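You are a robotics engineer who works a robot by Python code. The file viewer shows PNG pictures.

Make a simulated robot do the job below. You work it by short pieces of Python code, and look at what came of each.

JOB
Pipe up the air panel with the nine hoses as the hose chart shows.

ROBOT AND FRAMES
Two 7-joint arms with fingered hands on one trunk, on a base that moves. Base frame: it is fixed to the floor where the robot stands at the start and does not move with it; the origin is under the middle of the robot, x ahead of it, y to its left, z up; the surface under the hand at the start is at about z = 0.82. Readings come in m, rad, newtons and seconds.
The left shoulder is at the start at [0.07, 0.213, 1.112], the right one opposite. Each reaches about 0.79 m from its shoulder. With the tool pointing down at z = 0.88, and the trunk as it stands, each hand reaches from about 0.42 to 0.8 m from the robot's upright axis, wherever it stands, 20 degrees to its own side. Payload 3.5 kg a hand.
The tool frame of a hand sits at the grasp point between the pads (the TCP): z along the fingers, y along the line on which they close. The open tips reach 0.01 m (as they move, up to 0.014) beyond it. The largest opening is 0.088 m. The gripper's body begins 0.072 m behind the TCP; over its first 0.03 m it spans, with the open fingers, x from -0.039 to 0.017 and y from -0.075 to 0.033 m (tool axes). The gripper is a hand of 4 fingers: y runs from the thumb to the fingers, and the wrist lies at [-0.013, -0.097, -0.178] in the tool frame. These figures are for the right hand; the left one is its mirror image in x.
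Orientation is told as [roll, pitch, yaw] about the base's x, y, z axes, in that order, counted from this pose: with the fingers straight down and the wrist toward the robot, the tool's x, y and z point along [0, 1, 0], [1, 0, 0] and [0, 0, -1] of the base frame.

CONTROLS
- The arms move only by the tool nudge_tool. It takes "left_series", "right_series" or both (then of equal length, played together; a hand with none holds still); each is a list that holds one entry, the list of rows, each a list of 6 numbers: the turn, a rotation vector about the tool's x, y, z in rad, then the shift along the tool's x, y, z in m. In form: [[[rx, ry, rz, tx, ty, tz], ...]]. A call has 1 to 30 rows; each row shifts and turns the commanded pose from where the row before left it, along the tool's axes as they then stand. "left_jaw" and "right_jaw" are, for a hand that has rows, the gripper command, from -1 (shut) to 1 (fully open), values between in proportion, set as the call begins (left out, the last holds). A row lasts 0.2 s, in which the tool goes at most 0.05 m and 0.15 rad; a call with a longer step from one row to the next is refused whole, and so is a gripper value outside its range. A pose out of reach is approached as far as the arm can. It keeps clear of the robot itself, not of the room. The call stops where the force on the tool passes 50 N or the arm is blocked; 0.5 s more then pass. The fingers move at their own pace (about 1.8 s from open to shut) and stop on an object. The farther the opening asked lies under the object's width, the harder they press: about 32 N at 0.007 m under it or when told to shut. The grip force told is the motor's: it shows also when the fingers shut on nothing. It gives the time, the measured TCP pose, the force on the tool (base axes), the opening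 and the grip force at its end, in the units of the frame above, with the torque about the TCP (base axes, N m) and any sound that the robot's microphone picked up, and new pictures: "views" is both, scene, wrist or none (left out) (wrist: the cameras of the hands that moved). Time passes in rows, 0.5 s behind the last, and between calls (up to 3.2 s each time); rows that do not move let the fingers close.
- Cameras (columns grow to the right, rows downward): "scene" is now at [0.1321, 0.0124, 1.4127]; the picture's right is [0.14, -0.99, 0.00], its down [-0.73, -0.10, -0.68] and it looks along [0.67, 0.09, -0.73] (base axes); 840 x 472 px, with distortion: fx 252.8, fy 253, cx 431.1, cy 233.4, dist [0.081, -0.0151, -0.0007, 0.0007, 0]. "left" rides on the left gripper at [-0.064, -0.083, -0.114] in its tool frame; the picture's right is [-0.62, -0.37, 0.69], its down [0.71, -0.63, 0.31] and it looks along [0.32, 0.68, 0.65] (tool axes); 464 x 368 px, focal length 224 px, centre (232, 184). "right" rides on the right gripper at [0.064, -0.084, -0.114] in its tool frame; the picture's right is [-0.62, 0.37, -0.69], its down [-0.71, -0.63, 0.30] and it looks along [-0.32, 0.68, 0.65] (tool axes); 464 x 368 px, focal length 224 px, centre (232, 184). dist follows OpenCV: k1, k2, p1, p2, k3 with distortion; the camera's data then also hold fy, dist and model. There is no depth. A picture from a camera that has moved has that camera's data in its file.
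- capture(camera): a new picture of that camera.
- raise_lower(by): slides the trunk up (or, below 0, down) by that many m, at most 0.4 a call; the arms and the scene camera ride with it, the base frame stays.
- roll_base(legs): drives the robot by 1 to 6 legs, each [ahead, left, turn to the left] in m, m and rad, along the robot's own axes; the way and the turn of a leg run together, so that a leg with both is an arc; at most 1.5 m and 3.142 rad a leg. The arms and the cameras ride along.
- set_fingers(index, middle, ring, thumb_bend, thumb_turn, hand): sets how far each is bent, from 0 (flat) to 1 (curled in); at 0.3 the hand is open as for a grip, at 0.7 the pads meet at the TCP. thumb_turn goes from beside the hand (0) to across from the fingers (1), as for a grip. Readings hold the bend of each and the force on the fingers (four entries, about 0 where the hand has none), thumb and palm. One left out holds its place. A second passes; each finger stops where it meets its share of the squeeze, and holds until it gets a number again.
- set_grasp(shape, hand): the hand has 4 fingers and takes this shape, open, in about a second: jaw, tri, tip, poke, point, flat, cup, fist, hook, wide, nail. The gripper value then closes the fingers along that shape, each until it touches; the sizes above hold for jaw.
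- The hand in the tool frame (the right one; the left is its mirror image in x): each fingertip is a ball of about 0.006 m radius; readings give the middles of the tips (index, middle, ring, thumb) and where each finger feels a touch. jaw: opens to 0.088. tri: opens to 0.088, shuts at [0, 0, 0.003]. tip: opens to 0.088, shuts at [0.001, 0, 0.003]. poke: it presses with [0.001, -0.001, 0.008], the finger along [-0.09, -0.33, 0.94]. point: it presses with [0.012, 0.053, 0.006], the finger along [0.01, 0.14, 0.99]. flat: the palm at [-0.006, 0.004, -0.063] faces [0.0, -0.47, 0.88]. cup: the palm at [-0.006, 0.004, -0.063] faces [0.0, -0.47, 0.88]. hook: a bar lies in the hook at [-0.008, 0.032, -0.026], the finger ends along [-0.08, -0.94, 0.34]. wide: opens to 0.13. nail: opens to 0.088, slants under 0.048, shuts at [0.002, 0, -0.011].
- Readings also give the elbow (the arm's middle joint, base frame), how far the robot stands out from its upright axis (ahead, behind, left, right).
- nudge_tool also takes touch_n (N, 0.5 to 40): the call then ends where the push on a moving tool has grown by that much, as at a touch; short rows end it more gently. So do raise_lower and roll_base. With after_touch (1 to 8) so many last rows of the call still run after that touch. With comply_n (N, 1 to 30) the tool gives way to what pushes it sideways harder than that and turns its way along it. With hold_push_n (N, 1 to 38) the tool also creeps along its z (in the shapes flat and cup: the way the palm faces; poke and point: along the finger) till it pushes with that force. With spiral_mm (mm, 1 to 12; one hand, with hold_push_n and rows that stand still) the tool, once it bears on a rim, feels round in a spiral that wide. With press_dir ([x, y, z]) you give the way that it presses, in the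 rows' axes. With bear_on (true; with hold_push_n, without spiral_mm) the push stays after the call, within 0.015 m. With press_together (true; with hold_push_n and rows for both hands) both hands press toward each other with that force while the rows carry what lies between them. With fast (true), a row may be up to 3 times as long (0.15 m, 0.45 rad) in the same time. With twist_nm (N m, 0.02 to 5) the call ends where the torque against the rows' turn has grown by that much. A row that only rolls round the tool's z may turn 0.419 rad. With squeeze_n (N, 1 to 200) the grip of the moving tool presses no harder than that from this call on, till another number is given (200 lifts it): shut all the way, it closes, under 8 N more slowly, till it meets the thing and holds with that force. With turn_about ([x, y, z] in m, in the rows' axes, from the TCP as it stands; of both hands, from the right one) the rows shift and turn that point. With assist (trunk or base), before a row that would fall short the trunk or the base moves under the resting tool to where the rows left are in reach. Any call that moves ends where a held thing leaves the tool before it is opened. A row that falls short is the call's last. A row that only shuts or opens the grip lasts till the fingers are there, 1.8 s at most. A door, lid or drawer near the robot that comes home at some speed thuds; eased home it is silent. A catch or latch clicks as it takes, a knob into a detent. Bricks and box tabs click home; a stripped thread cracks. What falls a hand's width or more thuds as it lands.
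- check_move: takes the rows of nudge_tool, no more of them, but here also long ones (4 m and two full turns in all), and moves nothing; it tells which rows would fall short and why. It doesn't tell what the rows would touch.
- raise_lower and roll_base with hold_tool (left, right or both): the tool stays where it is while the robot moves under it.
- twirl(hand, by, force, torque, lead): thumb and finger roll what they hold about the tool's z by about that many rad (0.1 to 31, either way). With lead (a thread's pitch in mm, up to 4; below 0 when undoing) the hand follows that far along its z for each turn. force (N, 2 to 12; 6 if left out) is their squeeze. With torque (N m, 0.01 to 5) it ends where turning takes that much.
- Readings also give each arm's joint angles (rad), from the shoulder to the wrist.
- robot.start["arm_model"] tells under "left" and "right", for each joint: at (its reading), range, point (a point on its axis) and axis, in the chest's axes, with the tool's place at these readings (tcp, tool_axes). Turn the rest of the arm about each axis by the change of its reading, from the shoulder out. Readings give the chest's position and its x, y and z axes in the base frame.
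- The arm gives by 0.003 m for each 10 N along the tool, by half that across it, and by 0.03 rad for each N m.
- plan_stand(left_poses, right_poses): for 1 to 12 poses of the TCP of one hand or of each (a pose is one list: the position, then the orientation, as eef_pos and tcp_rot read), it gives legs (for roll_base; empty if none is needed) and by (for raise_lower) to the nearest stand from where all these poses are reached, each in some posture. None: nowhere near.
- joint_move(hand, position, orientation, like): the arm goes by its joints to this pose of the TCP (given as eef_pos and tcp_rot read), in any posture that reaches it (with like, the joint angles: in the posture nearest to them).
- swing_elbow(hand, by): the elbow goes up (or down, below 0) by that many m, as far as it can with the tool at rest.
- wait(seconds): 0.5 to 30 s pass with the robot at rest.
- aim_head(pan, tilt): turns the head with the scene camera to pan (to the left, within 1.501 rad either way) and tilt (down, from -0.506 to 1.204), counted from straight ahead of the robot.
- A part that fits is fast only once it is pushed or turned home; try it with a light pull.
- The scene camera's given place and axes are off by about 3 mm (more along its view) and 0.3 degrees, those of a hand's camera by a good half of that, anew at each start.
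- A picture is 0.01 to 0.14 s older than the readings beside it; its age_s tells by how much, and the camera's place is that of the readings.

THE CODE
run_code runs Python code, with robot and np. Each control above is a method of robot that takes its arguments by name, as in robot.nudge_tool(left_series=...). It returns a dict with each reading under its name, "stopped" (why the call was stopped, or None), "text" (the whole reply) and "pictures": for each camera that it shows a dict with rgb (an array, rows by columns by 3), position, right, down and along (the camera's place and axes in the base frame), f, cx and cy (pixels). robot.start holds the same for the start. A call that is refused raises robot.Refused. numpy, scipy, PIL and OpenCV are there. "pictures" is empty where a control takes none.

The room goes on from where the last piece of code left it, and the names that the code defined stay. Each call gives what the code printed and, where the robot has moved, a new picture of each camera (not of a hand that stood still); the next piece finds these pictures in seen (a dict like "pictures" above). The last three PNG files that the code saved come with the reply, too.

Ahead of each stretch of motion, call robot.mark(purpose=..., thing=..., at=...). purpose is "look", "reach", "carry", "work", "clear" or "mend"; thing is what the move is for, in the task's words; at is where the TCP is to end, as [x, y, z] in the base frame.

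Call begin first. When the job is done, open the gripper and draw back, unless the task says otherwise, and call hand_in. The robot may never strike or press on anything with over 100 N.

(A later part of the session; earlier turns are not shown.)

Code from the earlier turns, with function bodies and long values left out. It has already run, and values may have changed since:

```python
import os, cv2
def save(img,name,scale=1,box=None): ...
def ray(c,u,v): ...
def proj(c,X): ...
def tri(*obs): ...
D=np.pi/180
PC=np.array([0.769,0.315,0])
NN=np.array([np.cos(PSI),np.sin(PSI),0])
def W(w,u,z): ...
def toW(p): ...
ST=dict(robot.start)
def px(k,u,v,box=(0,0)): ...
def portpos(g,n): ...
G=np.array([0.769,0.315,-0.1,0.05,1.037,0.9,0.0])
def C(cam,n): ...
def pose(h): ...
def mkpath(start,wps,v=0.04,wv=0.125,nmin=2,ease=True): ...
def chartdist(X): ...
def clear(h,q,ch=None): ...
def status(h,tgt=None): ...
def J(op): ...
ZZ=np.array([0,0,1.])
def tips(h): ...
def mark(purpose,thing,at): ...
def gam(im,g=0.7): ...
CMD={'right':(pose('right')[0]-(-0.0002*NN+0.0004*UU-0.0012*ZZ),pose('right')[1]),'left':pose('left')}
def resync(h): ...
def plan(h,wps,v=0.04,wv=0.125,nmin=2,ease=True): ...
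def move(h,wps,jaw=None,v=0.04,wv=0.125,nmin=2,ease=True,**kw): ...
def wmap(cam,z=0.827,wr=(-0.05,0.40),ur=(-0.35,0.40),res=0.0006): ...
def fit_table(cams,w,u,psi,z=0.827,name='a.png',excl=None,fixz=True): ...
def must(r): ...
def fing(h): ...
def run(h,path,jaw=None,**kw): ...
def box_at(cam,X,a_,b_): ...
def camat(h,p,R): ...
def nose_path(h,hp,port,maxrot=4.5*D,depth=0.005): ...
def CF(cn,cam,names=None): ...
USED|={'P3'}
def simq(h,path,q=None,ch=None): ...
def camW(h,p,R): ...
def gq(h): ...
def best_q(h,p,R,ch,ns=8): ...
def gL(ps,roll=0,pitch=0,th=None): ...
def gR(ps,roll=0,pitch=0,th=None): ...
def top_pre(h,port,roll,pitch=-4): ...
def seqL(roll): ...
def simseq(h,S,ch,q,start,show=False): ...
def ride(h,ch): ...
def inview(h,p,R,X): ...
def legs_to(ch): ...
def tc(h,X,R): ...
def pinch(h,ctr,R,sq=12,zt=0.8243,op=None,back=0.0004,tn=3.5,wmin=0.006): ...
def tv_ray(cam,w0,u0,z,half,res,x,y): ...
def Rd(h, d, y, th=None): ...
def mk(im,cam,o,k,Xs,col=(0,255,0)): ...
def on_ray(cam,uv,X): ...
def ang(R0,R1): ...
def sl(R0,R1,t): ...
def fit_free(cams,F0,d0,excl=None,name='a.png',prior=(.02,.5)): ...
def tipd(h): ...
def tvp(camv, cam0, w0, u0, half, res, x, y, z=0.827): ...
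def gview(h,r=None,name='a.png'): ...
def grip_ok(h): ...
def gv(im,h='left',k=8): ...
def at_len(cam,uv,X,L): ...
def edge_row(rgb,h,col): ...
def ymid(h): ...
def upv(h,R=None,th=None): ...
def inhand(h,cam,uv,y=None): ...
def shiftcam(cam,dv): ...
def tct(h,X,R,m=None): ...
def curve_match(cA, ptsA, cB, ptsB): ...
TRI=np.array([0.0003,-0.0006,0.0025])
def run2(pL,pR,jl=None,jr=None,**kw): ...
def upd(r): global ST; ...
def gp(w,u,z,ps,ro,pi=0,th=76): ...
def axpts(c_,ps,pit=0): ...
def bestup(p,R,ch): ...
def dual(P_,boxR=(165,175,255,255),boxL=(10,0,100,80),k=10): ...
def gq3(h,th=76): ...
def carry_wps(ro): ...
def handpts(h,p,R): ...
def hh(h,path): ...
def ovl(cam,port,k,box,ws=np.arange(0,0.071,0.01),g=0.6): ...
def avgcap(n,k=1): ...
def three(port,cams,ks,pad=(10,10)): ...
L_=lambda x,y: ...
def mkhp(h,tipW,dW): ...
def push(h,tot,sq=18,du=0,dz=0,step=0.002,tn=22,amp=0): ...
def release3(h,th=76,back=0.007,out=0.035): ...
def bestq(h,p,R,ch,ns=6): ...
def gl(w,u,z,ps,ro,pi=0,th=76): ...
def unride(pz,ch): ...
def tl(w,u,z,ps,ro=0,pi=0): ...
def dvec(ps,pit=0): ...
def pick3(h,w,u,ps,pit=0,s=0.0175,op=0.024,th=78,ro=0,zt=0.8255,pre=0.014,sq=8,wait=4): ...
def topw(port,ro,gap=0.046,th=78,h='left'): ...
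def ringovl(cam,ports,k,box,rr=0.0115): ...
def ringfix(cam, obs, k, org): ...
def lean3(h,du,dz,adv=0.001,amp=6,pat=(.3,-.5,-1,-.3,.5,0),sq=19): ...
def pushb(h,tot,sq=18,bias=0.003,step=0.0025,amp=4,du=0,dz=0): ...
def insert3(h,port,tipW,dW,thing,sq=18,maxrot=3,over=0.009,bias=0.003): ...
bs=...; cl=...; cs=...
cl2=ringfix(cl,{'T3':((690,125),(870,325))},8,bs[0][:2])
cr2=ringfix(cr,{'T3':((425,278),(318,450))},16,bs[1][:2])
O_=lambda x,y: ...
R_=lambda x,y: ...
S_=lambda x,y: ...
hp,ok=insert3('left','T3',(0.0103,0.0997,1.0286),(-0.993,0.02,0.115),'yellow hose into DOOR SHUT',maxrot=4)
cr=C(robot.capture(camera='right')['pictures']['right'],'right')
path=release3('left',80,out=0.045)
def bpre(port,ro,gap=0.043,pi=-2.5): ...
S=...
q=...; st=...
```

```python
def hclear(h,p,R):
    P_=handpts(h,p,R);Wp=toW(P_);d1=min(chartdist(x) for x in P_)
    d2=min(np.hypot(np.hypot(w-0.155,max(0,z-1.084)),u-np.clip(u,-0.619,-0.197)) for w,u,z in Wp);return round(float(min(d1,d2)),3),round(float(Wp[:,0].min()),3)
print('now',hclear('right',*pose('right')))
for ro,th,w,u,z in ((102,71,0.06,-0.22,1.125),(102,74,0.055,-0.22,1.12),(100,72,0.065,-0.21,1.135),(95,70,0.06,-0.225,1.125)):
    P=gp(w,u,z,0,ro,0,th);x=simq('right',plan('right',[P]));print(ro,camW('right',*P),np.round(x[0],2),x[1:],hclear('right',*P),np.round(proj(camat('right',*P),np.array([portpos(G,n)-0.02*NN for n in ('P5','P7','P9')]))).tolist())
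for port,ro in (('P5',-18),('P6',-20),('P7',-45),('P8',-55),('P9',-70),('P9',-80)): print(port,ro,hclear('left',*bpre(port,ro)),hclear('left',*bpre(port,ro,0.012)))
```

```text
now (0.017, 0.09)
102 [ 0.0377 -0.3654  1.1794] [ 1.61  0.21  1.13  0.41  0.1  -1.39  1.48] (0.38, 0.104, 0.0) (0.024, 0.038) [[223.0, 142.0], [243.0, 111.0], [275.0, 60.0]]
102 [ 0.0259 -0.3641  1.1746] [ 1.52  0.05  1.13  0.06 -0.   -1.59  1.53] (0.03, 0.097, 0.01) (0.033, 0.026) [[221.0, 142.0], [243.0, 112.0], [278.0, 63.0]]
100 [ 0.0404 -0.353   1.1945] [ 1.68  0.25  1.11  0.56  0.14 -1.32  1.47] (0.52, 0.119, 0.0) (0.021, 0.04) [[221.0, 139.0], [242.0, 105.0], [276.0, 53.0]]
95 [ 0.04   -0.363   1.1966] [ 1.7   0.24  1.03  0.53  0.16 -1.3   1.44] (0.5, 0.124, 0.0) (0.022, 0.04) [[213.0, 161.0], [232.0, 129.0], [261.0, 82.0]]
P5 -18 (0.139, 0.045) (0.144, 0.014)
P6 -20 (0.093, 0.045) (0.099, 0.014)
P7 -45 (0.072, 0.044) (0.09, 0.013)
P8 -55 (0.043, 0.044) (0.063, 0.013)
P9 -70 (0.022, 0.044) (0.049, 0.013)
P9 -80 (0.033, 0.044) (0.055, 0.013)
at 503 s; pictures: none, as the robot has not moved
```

```python
cs=CF('scene',seen['scene']);ctr,ps=fit_table([cs],0.176,-0.138,-88*D,name=None)
mark('reach','blue hose for port 5',tl(.176,-.134,.828,-88)[0])
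PK2=gp(0.065,-0.21,1.135,0,100,0,72)
pL=plan('left',[gl(.08,.03,1.10,-25,-20,0,66),tl(.15,-.07,1.0,-70,-8)],v=0.04,wv=0.14);pR=plan('right',[PK2],v=0.01,wv=0.06)
r=must(run2(pL,pR))
r=upd(robot.set_grasp(shape='tip',hand='left'));resync('left')
path=plan('left',[tl(.163,-.115,.92,-82,-4),tl(.163,-.132,.868,-86,-2)],v=0.03);print(simq('left',path))
r=must(run('left',path,jaw=J(0.028),views='wrist'))
cl=C(r['pictures']['left'],'left');ctr,ps=fit_table([cl],0.176,-0.138,-86*D,name='b.png');save(wmap(cl,wr=(0.12,0.26),ur=(-0.21,-0.06),res=0.0002),'a.png')
```

```text
refs ['T5', 'T6', 'T7', 'T8', 'P5', 'P6', 'P7', 'P8', 'P9'] camfix scene [-0.   0.1 -0.  -0.7  0.2 -0.3] [-0.04 -0.   -0.06  0.02 -0.07 -0.01  0.02  0.01  0.03 -0.05  0.08  0.02  0.    0.04 -0.03  0.01  0.08  0.02]
plug centre W [ 0.1804 -0.1331  0.8269] psi -77.2 roll 45 pitch 0.2 cost 16.3
left W[ 0.1469 -0.0654  0.9997] F[0.5, -0.3, -1.0] w0.0228 grip0.0 stop=None err [-2.9  2.1 -2. ] 0.007 
   q [ 2.38 -0.16  0.18  2.12  0.1   0.62  1.25] elb [0.36 0.08 1.41] chart [0.472, 0.292, 0.259, 0.139, 0.164] chestz 1.2194
right W[ 0.0651 -0.213   1.133 ] F[0.3, 0.5, 1.1] w0.0271 grip0.0 stop=None err [-1.  -0.9 -1. ] 0.005 
   q [ 1.68  0.26  1.11  0.57  0.14 -1.31  1.46] elb [ 0.42 -0.34  1.24] chart [0.309, 0.144, 0.119, 0.098, 0.158] chestz 1.2194
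(array([ 1.8926, -0.2841,  0.074 ,  1.7703, -0.1064,  0.8232,  0.9348]), 0.12, 0.199, 0.0)
left W[ 0.1632 -0.1311  0.8701] F[-0.3, 0.1, 0.5] w0.0251 grip0.1 stop=None err [ 0.9 -1.4  0.3] 0.005 
   q [ 1.89 -0.19  0.17  1.78 -0.06  0.82  0.83] elb [0.3  0.06 1.28] chart [0.35, 0.223, 0.198, 0.114, 0.1] chestz 1.2192
plug centre W [ 0.1768 -0.1321  0.8318] psi -83.7 roll 13 pitch -21.6 cost 111.1
at 509 s; pictures: scene, right, left, b.png, a.png
```

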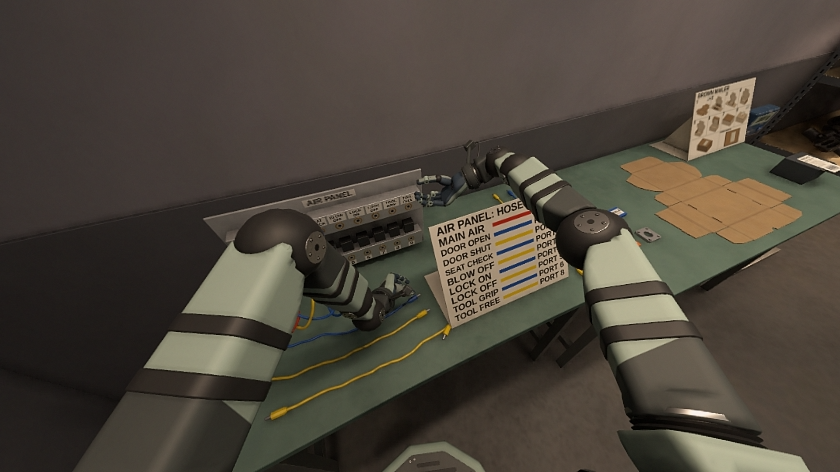

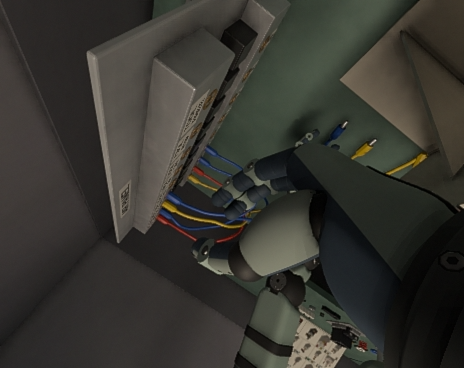

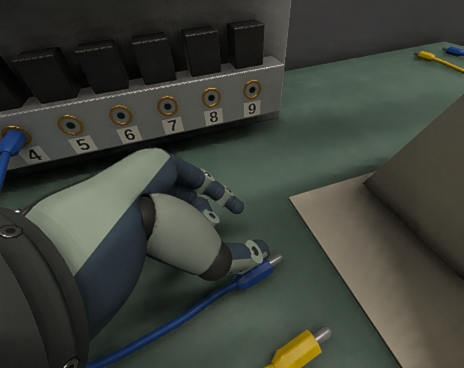

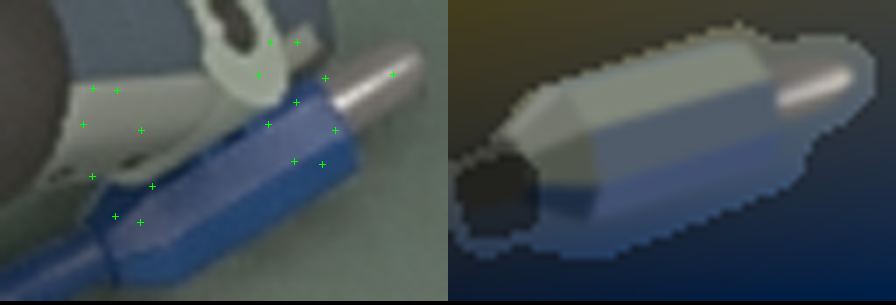

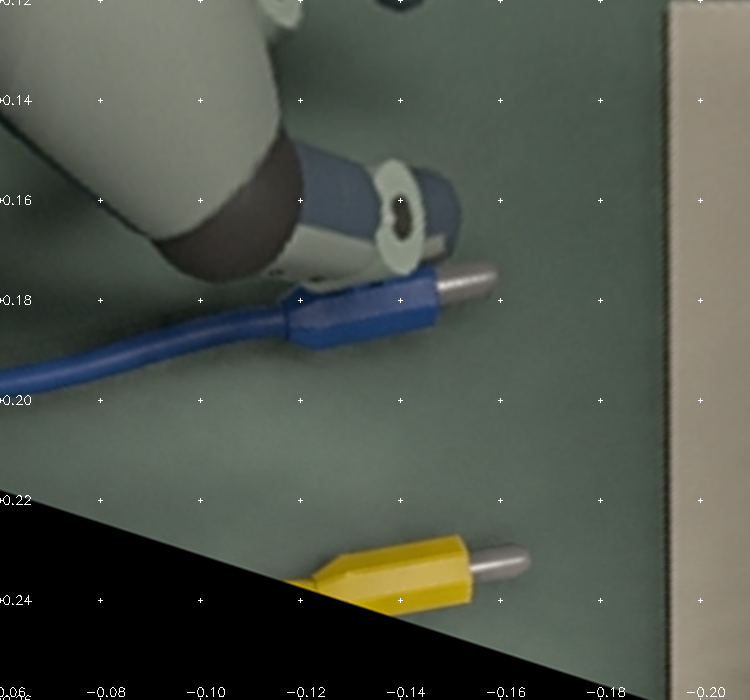

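```python
Rp=gL(-77,-1,0,46);cg=W(0.1810,-0.1317,0.827)
r=must(move('left',[(tc('left',cg+0.016*ZZ,Rp),Rp)],v=0.012))
r=pinch('left',cg,Rp,sq=9);grip_ok('left');print(toW(tips('left'))[[0,3]],edge_row(r['pictures']['left']['rgb'],'left','b'));gview('left',r)
```

```text
left W[ 0.1804 -0.1296  0.8464] F[-0.2, 0.1, -0.3] w0.0302 grip0.1 stop=None err [-0.3 -0.3  1.5] 0.004 
   q [ 1.76 -0.14  0.4   1.77  0.39  0.95  1.06] elb [0.29 0.06 1.25] chart [0.332, 0.205, 0.189, 0.109, 0.093] chestz 1.2183
left W[ 0.1801 -0.1295  0.8289] F[-0.5, -0.5, -0.6] w0.0222 grip10.4 stop=stopped in row 5 (left hand): the force on the tool changed by as much as was asked; the commanded pose now lies on the row's line, as far along as the tool got err [-0.7 -0.3  3. ] 0.006 
   q [ 1.71 -0.16  0.38  1.72  0.36  0.95  1.04] elb [0.29 0.06 1.23] chart [0.322, 0.2, 0.186, 0.113, 0.089] chestz 1.2182
   mid [ 0.1804 -0.1319  0.827 ] want [ 0.181  -0.1317  0.8243]
left W[ 0.18   -0.1289  0.8306] F[-0.1, 0.2, 1.1] w0.0152 grip3.9 stop=None 
   q [ 1.71 -0.15  0.37  1.72  0.36  0.96  1.04] elb [0.29 0.06 1.23] chart [0.323, 0.201, 0.187, 0.113, 0.089] chestz 1.2183
   tips [-0.0018, 0.0123, 0.0023] [-0.0007, -0.012, 0.002] ff [2.7, 0.0, 0.0, 0.1, 2.4, 0.1] touch [[-0.0002, 0.0083, 0.0025], None, None, [0.0, -0.0068, 0.0032]] t 513.2
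   gq (out,fwd mm) index (1.3, -1.0) thumb (1.3, 0.3) span 15.1 width 0.0152
   gq (out,fwd mm) index (1.3, -1.0) thumb (1.3, 0.3) span 15.1 width 0.0152
   tipd [-1.1 24.3  0.3] 24.3 ff [2.7, 0.0, 0.0, 0.1, 2.4, 0.1] w0 0.0161
[[ 0.1674 -0.1289  0.83  ]
 [ 0.1913 -0.1334  0.8298]] 212.8
at 513 s; pictures: scene, left, a.png
```

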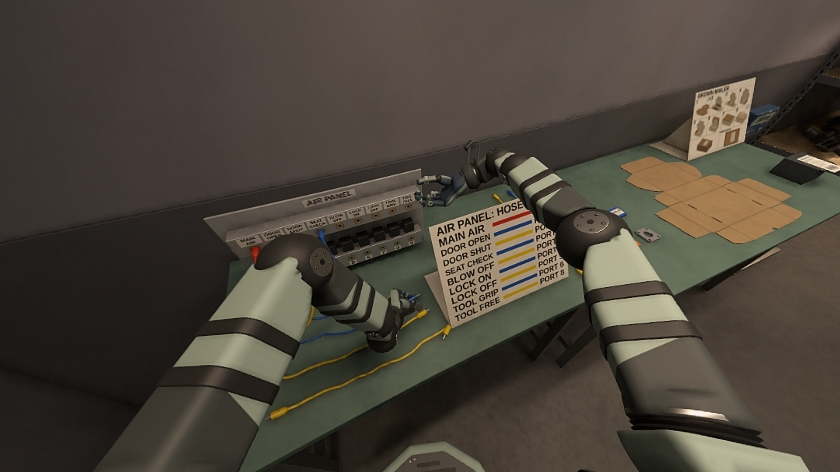

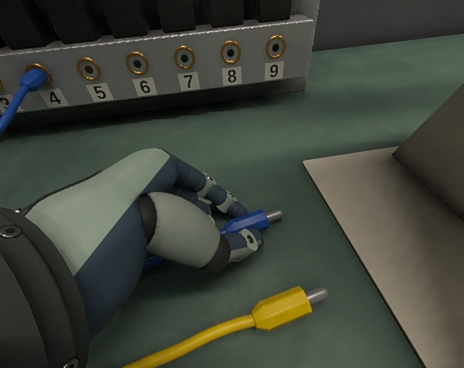

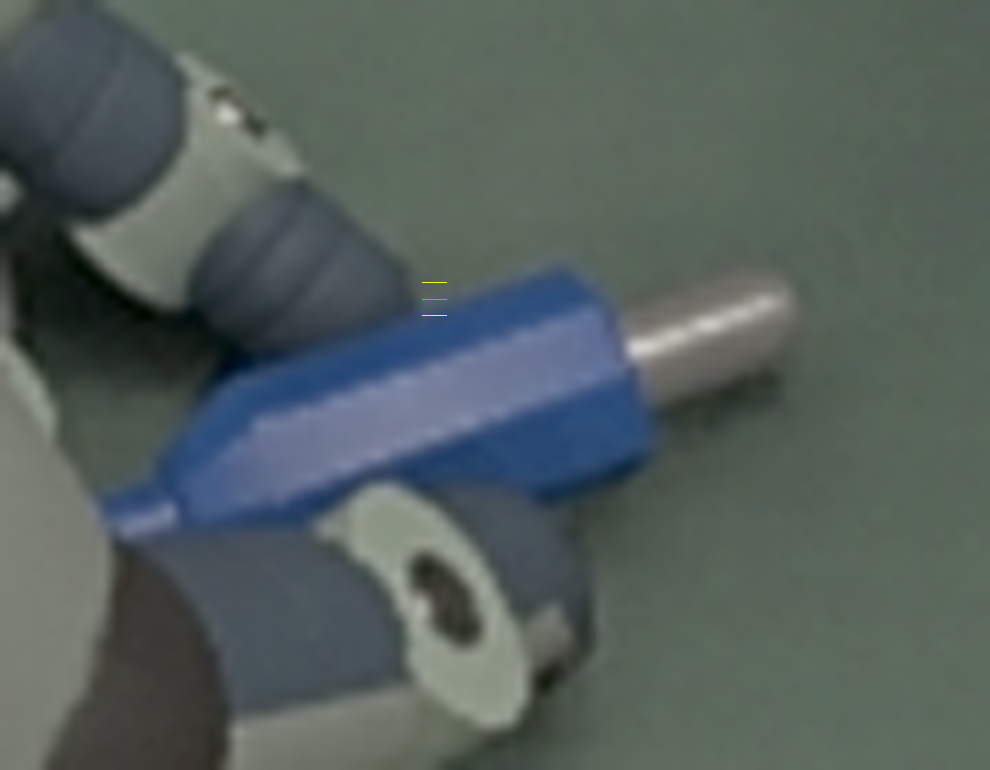

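```python
ref_im=r['pictures']['left']['rgb'].copy();resync('left')
wps=[tl(.175,-.128,.850,-72,-4),tl(.115,-.085,.882,-35,-14,-1),tl(.062,-.012,.889,-5,-18,-2.5),bpre('P5',-18)]
path=[CMD['left']]+plan('left',wps,v=0.022,wv=0.1);print(simq('left',path),hh('left',path)[-4:])
mark('carry','blue hose into port 5',bpre('P5',-18,0.016)[0])
r=must(run('left',path,views='both'));grip_ok('left');print(edge_row(r['pictures']['left']['rgb'],'left','b'))
def look3(h,port,r=None,ks=(9,16),pad=(16,14),refs=None):
    global cO,cX,bs
    o='left' if h=='right' else 'right'
    cO=CF(h,(r or robot.capture(camera=h))['pictures'][h]);cX=CF(o,robot.capture(camera=o)['pictures'][o],refs)
    bs=[box_at(c_,np.array([portpos(G,port),portpos(G,port)-0.065*NN]),p_,p_) for c_,p_ in zip((cO,cX),pad)]
    save(ovl(cO,port,ks[0],bs[0]),'a.png');save(ovl(cX,port,ks[1],bs[1]),'b.png');print(bs)
look3('left','P5',r)
```

```text
(array([1.6112, 0.0306, 0.9038, 1.1057, 1.3446, 0.2956, 1.8434]), 0.12, 0.122, 0.0) [0.171, 0.176, 0.18, 0.181]
left W[0.0467 0.0001 0.8869] F[-0.1, 0.4, -0.2] w0.0164 grip4.2 stop=None err [ 1.5 -1.2 -2.7] 0.007 
   q [ 1.65 -0.01  0.78  1.16  1.27  0.21  1.92] elb [0.28 0.09 1.23] chart [0.338, 0.123, 0.123, 0.143, 0.182] chestz 1.2227
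   gq (out,fwd mm) index (0.9, -1.1) thumb (2.3, 1.1) span 13.9 width 0.0164
   tipd [-0.6 22.9  1.3] 22.9 ff [2.3, 0.1, 0.0, 0.0, 2.3, 0.0] w0 0.0172
213.9
  refs ['P5', 'P6'] camfix left [-0.1 -1.   0.4  1.2 -0.4 -0.8] [-0.06  0.02  0.04 -0.1 ]
  refs [] 
[(200, 185, 317, 250), (199, 119, 253, 167)]
at 517 s; pictures: scene, left, a.png, b.png
```

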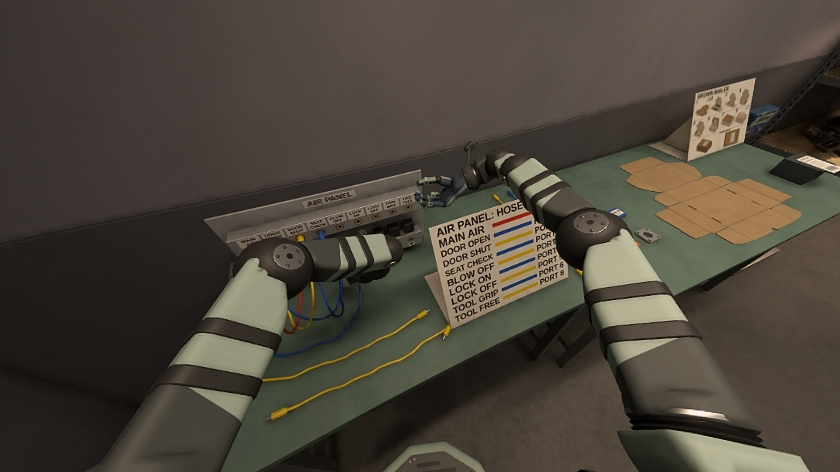

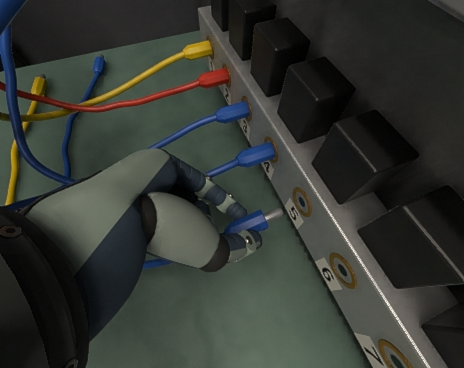

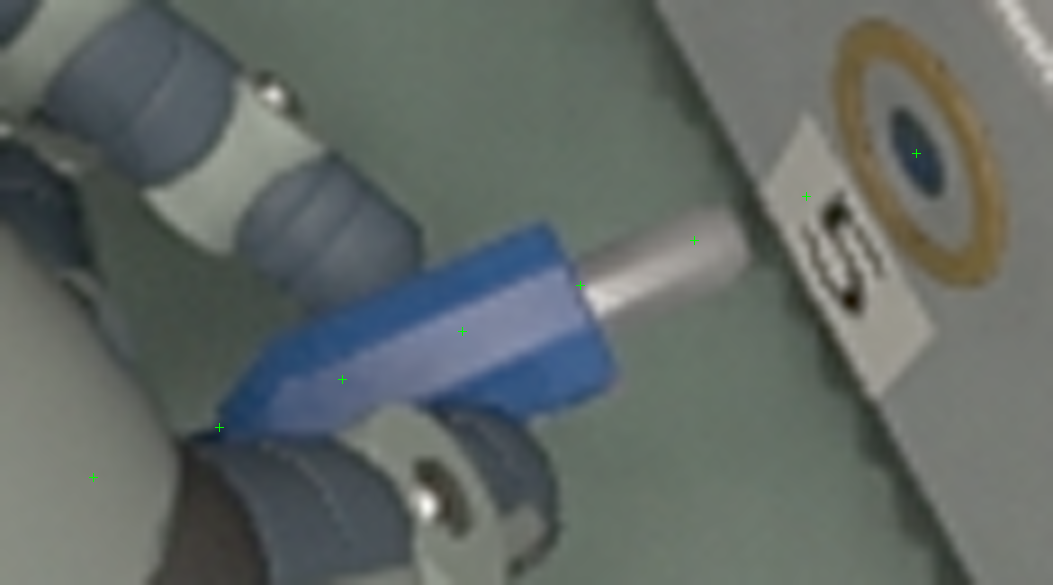

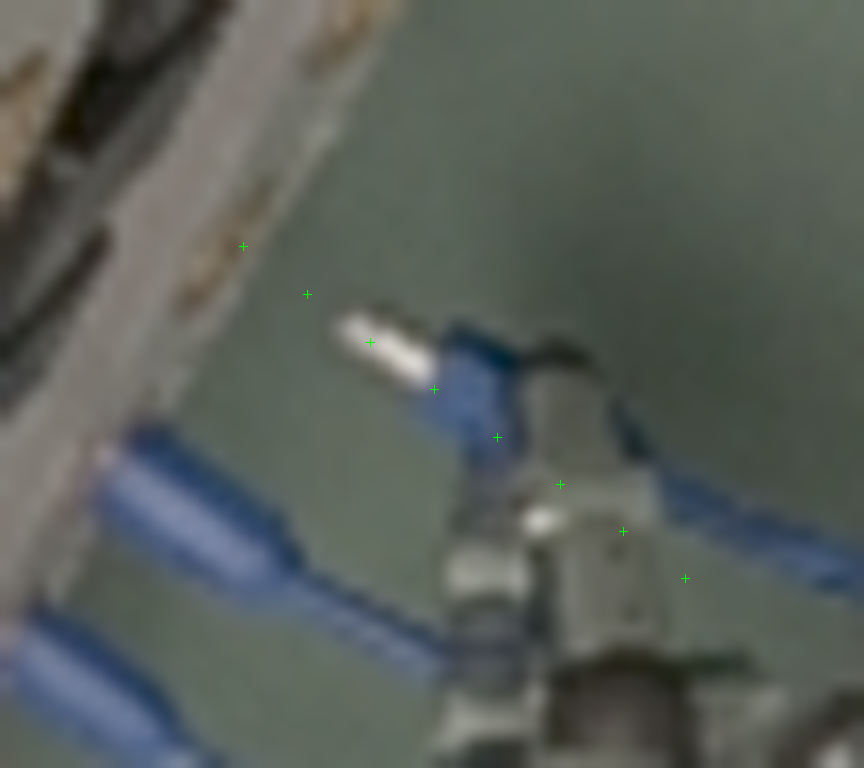

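```python
def meas(h,port,own,oth,ring=None,ks=(9,16)):
    c2=ringfix(cX,{port:ring},ks[1],bs[1][:2]) if ring else cX;P_=[]
    for a_,b_ in zip(own,oth):
        X,e=tri((cO,*px(ks[0],*a_,bs[0][:2])),(c2,*px(ks[1],*b_,bs[1][:2])));P_.append(X);print(toW(X),e,np.round(np.linalg.norm(X-P_[0]),4))
    d=P_[0]-P_[-1];d/=np.linalg.norm(d);print('dir',toW(PC+d),'tips',toW(tips(h))[[0,3]].tolist())
    for a_ in own: print('   inhand',toW(inhand(h,cO,px(ks[0],*a_,bs[0][:2]))[1]))
    return toW(P_[0]),toW(PC+d)
tw,dw=meas('left','P5',[(745,232),(585,300),(215,445)],[(335,315),(445,376),(660,490)],((275,178),(182,312)))
```

```text
shift W [ 1.3 -0.6 -0.9] [ 0.1 -0. ]
[ 0.0157 -0.0007  0.8877] [0.0, 0.0] 0.0
[ 0.0304 -0.0008  0.8855] [0.0011, 0.0011] 0.0149
[0.0611 0.0018 0.8764] [0.0013, 0.0013] 0.0468
dir [-0.9692 -0.0534  0.2405] tips [[0.04435767174646002, 0.010276210583253174, 0.882143211125866], [0.04549711931612217, -0.011304670751630044, 0.8898521163688743]]
   inhand [0.0143 0.0003 0.884 ]
   inhand [0.0288 0.     0.8836]
   inhand [ 0.0604 -0.      0.8842]
at 517 s; pictures: none, as the robot has not moved
```

```python
hp=mkhp('left',(0.0155,-0.0006,0.8878),(-0.988,-0.01,0.15));print(hp['T'],hp['d'])
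path=nose_path('left',hp,'P5',maxrot=4*D,depth=0.0055);print(camW('left',*path[-1]))
r=run('left',path,touch_n=4,views='wrist');gq('left');p,R=pose('left');print('tip now',toW(p+R@hp['T']))
look3('left','P5',r)
```

```text
[-0.0237 -0.0012  0.0202] [-0.8319 -0.0639  0.5513]
[ 0.0427 -0.04    1.0398]
left W[ 0.0258 -0.0009  0.8898] F[0.0, 0.4, 0.4] w0.0020 grip0.0 stop=stopped in row 6 (left hand): the held thing left the tool; the commanded pose is now the measured one err [-0.7 -1.7 -0.9] 0.006 
   q [ 1.64 -0.03  0.76  0.98  1.24  0.09  1.76] elb [0.28 0.08 1.22] chart [0.332, 0.118, 0.118, 0.144, 0.196] chestz 1.2227
   >> stopped in row 6 (left hand): the held thing left the tool; the commanded pose is now the measured one
   gq: no touch
tip now [-0.0053 -0.0013  0.8885]
  refs ['P5', 'P6'] camfix left [ 0.3 -1.3  0.9  1.8  0.  -0.7] [ 0.05  0.12 -0.01 -0.2 ]
  refs [] 
[(173, 195, 292, 262), (199, 119, 253, 167)]
at 519 s; pictures: scene, left, a.png, b.png
```

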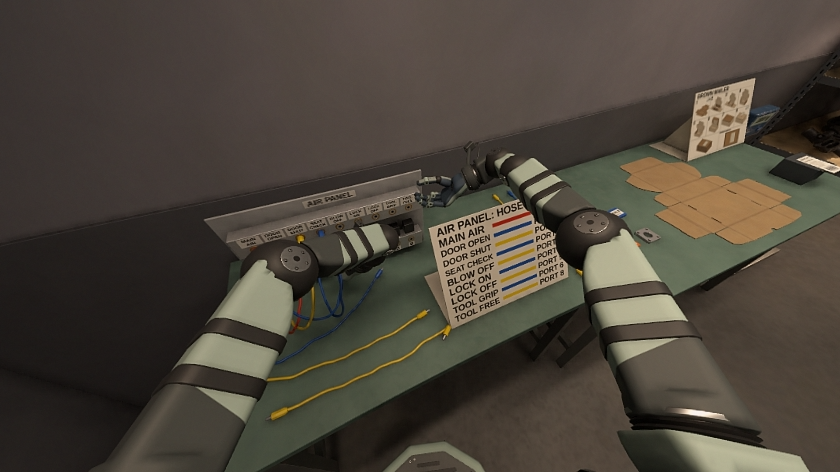

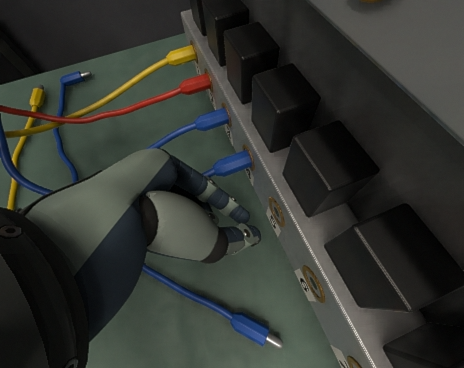

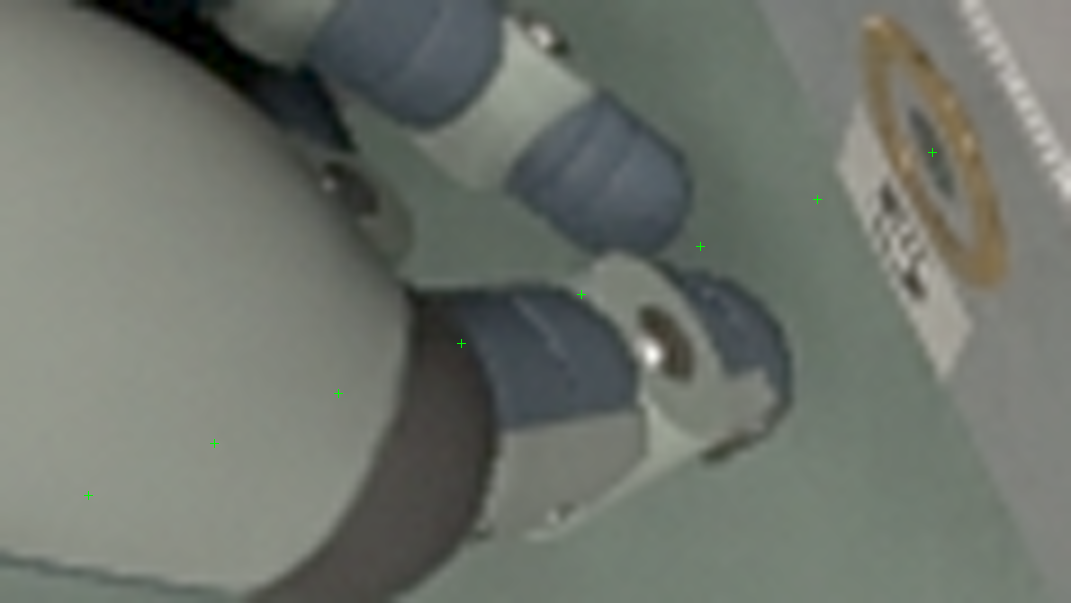

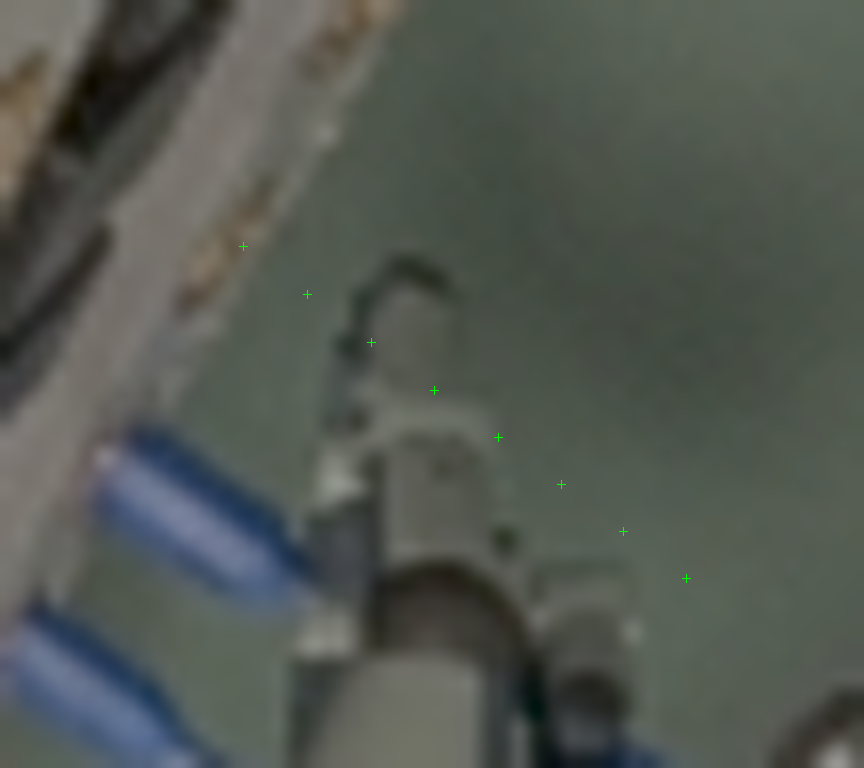

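```python
resync('left');status('left')
cA=CF('left',seen['left']);cB=cl
save(np.hstack([cv2.resize(gam(cA['rgb'][60:368,230:464]),None,fx=3,fy=3,interpolation=cv2.INTER_CUBIC),np.pad(cv2.resize(gam(cB['rgb'][0:170,0:310]),None,fx=3,fy=3,interpolation=cv2.INTER_CUBIC),((0,924-510),(0,0),(0,0)))]),'a.png')
save(wmap(cA,wr=(-0.01,0.25),ur=(-0.12,0.40),res=0.0005),'b.png')
```

```text
left W[ 0.0258 -0.0009  0.8898] F[0.0, 0.4, 0.4] w0.0020 grip0.0 stop=stopped in row 6 (left hand): the held thing left the tool; the commanded pose is now the measured one 
   q [ 1.64 -0.03  0.76  0.98  1.24  0.09  1.76] elb [0.28 0.08 1.22] chart [0.332, 0.118, 0.118, 0.144, 0.196] chestz 1.2227
   >> stopped in row 6 (left hand): the held thing left the tool; the commanded pose is now the measured one
  refs ['P5', 'P6'] camfix left [ 0.3 -1.3  1.   1.8  0.  -0.7] [ 0.06  0.13 -0.02 -0.22]
at 519 s; pictures: a.png, b.png
```

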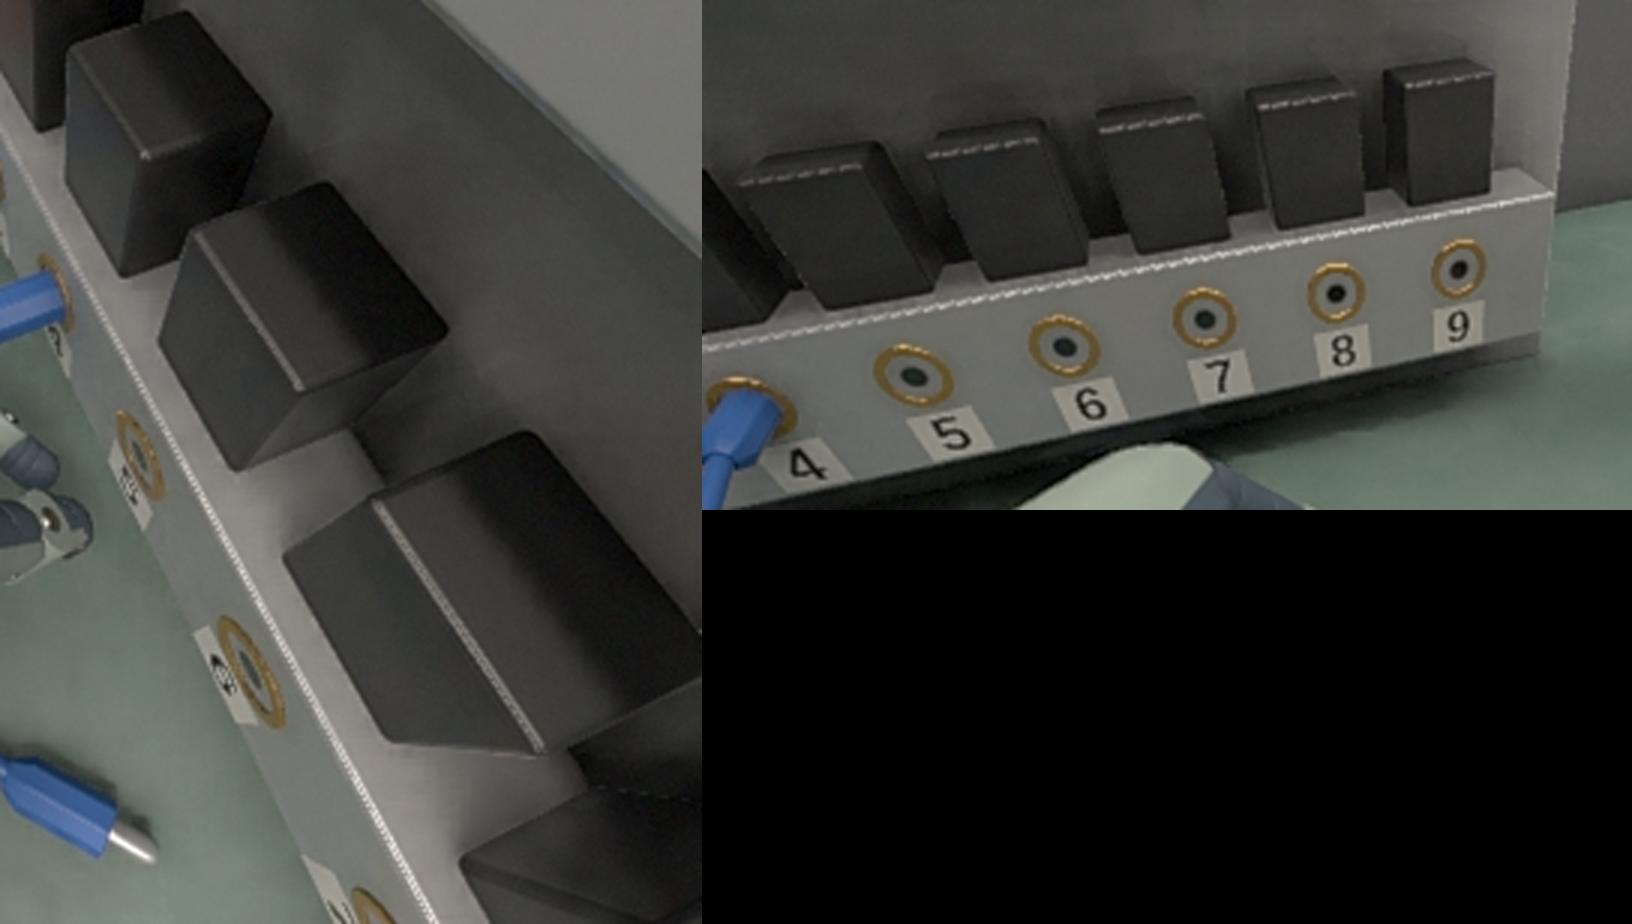

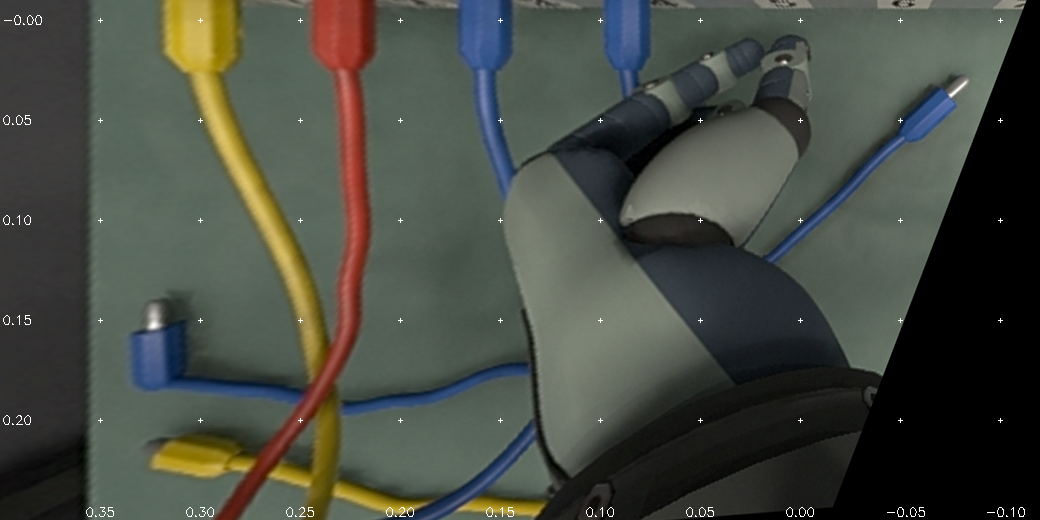

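```python
print(TRI)
cS=robot.capture(camera='scene')['pictures']['scene'];cL=robot.capture(camera='left')['pictures']['left'];cR=robot.capture(camera='right')['pictures']['right']
save(cv2.resize(cS['rgb'],None,fx=2,fy=2,interpolation=cv2.INTER_CUBIC),'a.png');save(cv2.resize(gam(cL['rgb'],0.7),None,fx=2.5,fy=2.5,interpolation=cv2.INTER_CUBIC),'b.png');save(cv2.resize(gam(cR['rgb'],0.7),None,fx=2.5,fy=2.5,interpolation=cv2.INTER_CUBIC),'c.png')
```

```text
[ 0.0003 -0.0006  0.0025]
at 519 s; pictures: a.png, b.png, c.png
```

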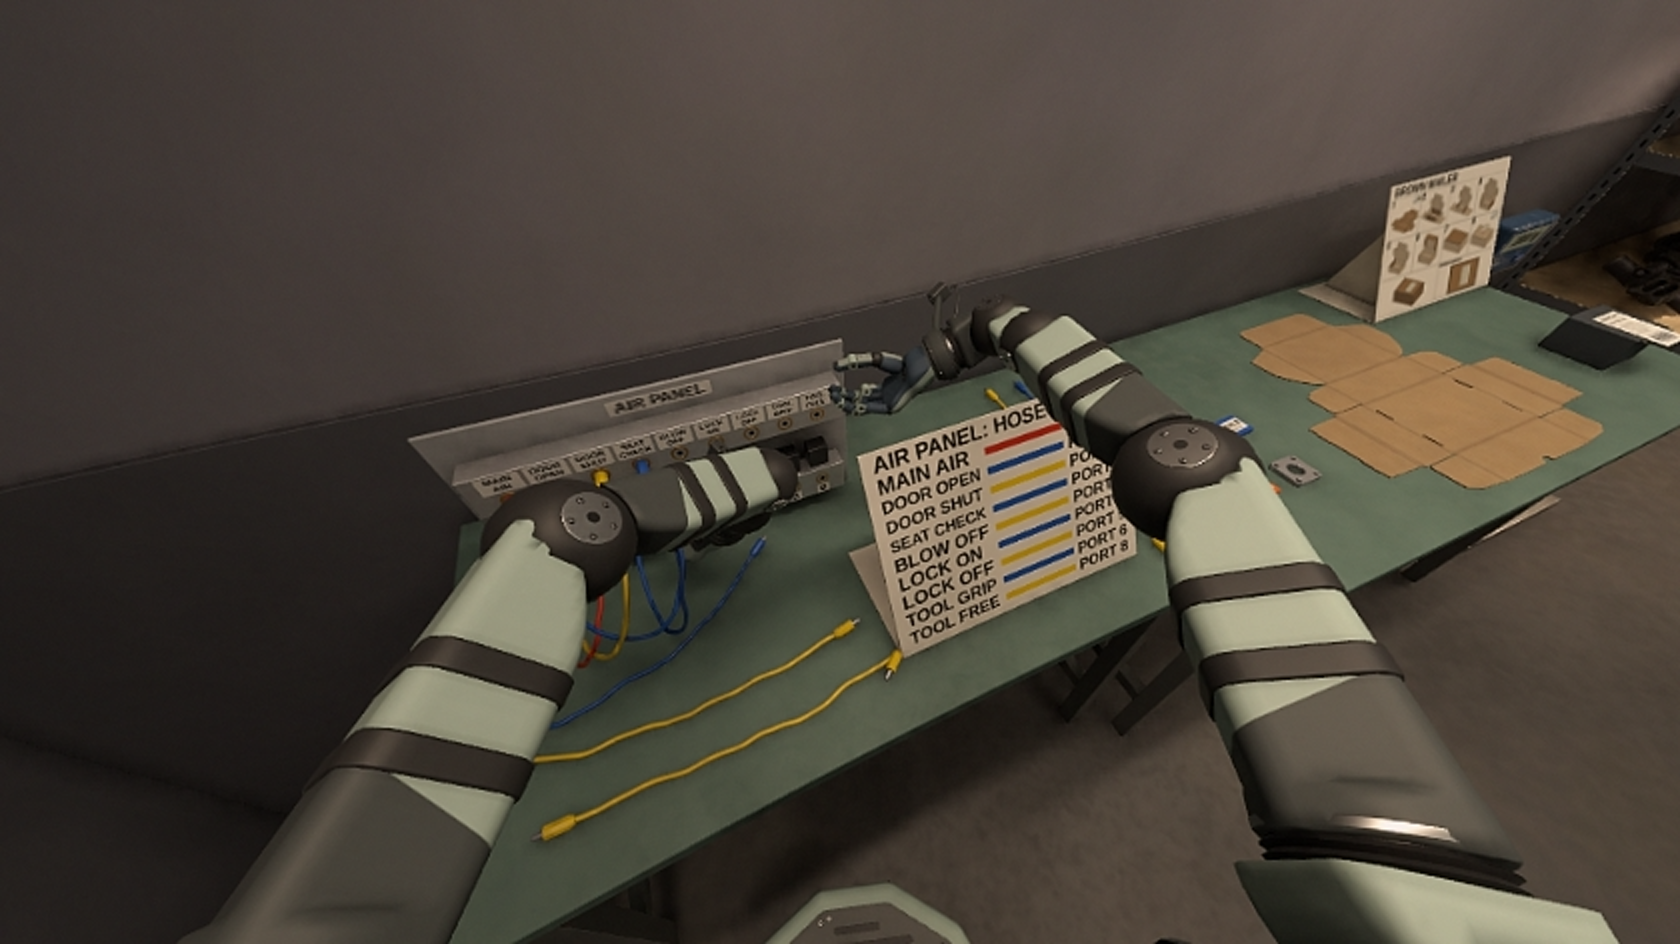

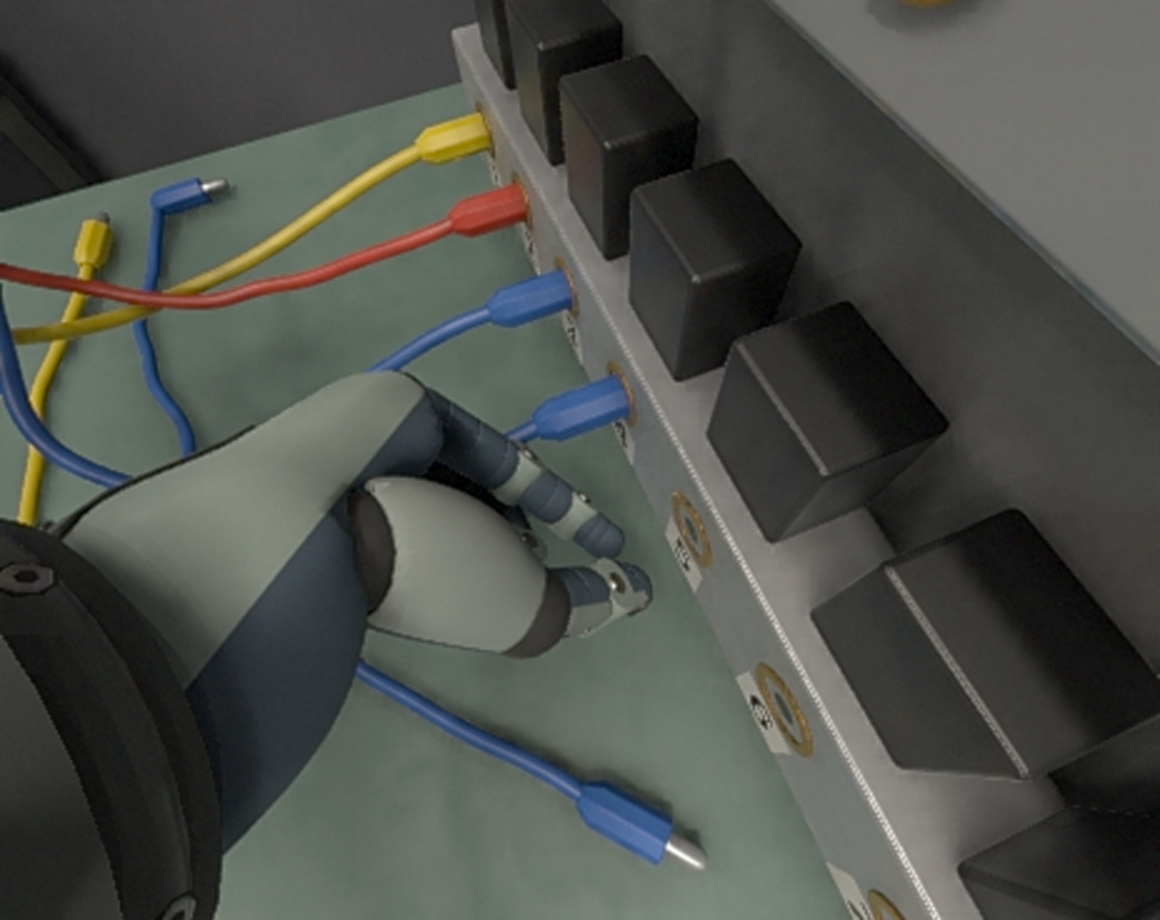

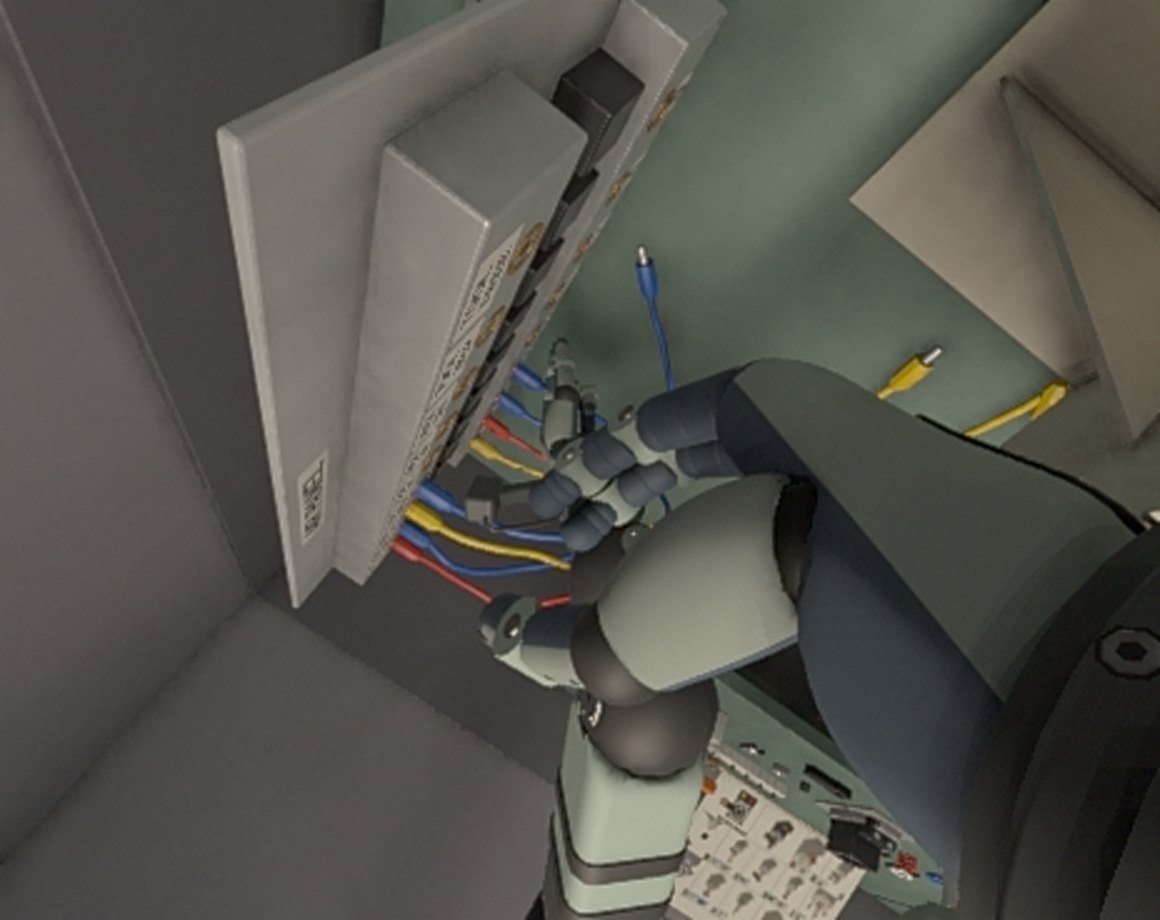

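```python
print(ST['left_fingertips'],ST['right_fingertips'])
cA=CF('left',cL);cB=CF('right',cR)
# valve corners in the left picture (x2.5): valve above P5: front-top-left (742,345), front-top-right(825,472), front-bottom-right (775,540), front-bottom-left(708,432), back-top-right (948,425), back top left (848,302)
def onplane(cam,uv,axis,val):
    d=ray(cam,*uv);d=d[1] if isinstance(d,tuple) else d;o=toW(cam['position']);dd=toW(PC+d);t=(val-o[axis])/dd[axis];return o+t*dd
for uv in [(775,540),(708,432),(678,380),(628,305),(897,765),(812,615),(865,508)]:
    print(uv,[np.round(onplane(cA,px(2.5,*uv),2,z),4) for z in (0.905,0.915)])
for uv in [(715,535+0),(760,600),(650,390),(560,235)]: print('edge',onplane(cA,px(2.5,*uv),0,0))
```

```text
[[-0.0012, 0.0074, 0.0036], [0.0072, -0.0032, -0.0398], [0.0211, -0.0052, -0.0455], [-0.0002, -0.0068, 0.0033]] [[0.0073, 0.0194, 0.0032], [-0.0073, 0.0192, 0.0031], [-0.0214, -0.0056, -0.0469], [-0.0007, -0.0189, 0.0016]]
  refs ['P5', 'P6'] camfix left [ 0.4 -1.3  1.   1.8  0.1 -0.7] [ 0.06  0.14 -0.02 -0.22]
  refs [] 
(775, 540) [array([-0.0134, -0.0151,  0.905 ]), array([-0.0094, -0.017 ,  0.915 ])]
(708, 432) [array([-0.0125,  0.019 ,  0.905 ]), array([-0.0086,  0.0146,  0.915 ])]
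(678, 380) [array([-0.0126,  0.0379,  0.905 ]), array([-0.0087,  0.032 ,  0.915 ])]
(628, 305) [array([-0.0108,  0.0697,  0.905 ]), array([-0.007 ,  0.0616,  0.915 ])]
(897, 765) [array([-0.0115, -0.0674,  0.905 ]), array([-0.0076, -0.0655,  0.915 ])]
(812, 615) [array([-0.0119, -0.0343,  0.905 ]), array([-0.008 , -0.0349,  0.915 ])]
(865, 508) [array([-0.0384, -0.0164,  0.905 ]), array([-0.0326, -0.0182,  0.915 ])]
edge [ 0.     -0.0085  0.9062]
edge [ 0.     -0.0276  0.913 ]
edge [0.     0.0313 0.9164]
edge [0.     0.1001 0.9121]
at 519 s; pictures: none, as the robot has not moved
```

```python
for uv in [(742,345),(825,472),(892,570),(1025,775),(630,188),(690,280)]: print('valve top',onplane(cA,px(2.5,*uv),0,-0.009))
for uv in [(700,600),(860,890),(600,470),(510,270)]: print('manifold lower edge',onplane(cA,px(2.5,*uv),0,-0.001))
ctr,psb=fit_table([cA],0.046,-0.064,-42*D,z=0.828)
save(cv2.resize(gam(cR['rgb'][130:240,200:340],0.5),None,fx=8,fy=8,interpolation=cv2.INTER_CUBIC),'b.png')
def rR(ps,ro=0,pi=0,th=70): return gR(ps+180,-ro,-pi,180-th)
def rp(w,u,z,ps,ro=0,pi=0,th=70): R=rR(ps,ro,pi,th);return (tct('right',W(w,u,z),R),R)
p,R=rp(0.0175,0,0.8884,0,20,0);print('cam',camW('right',p,R),'wrist',toW(p+R@[-0.013,-0.097,-0.178]),'axes',toW(PC+R.T))
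p,R=rp(0.0175,0,0.8884,0,0,10);print('axes',toW(PC+R.T))
```

```text
valve top [-0.009   0.0128  0.952 ]
valve top [-0.009  -0.0167  0.9512]
valve top [-0.009  -0.0355  0.9516]
valve top [-0.009  -0.0661  0.9505]
valve top [-0.009   0.0666  0.9496]
valve top [-0.009   0.0345  0.9491]
manifold lower edge [-0.001  -0.0137  0.854 ]
manifold lower edge [-0.001  -0.0931  0.87  ]
manifold lower edge [-0.001   0.0771  0.779 ]
manifold lower edge [-0.001   0.2218  0.7874]
plug centre W [ 0.0464 -0.0652  0.8227] psi -48.5 roll 40 pitch -4.4 cost 29.8
cam [ 0.1172 -0.1084  0.9423] wrist [ 0.0667 -0.1502  1.0191] axes [[ 0.9397  0.117  -0.3214]
 [-0.      0.9397  0.342 ]
 [-0.342   0.3214 -0.883 ]]
axes [[ 0.866  0.    -0.5  ]
 [-0.     1.     0.   ]
 [-0.5   -0.    -0.866]]
at 519 s; pictures: a.png, b.png
```

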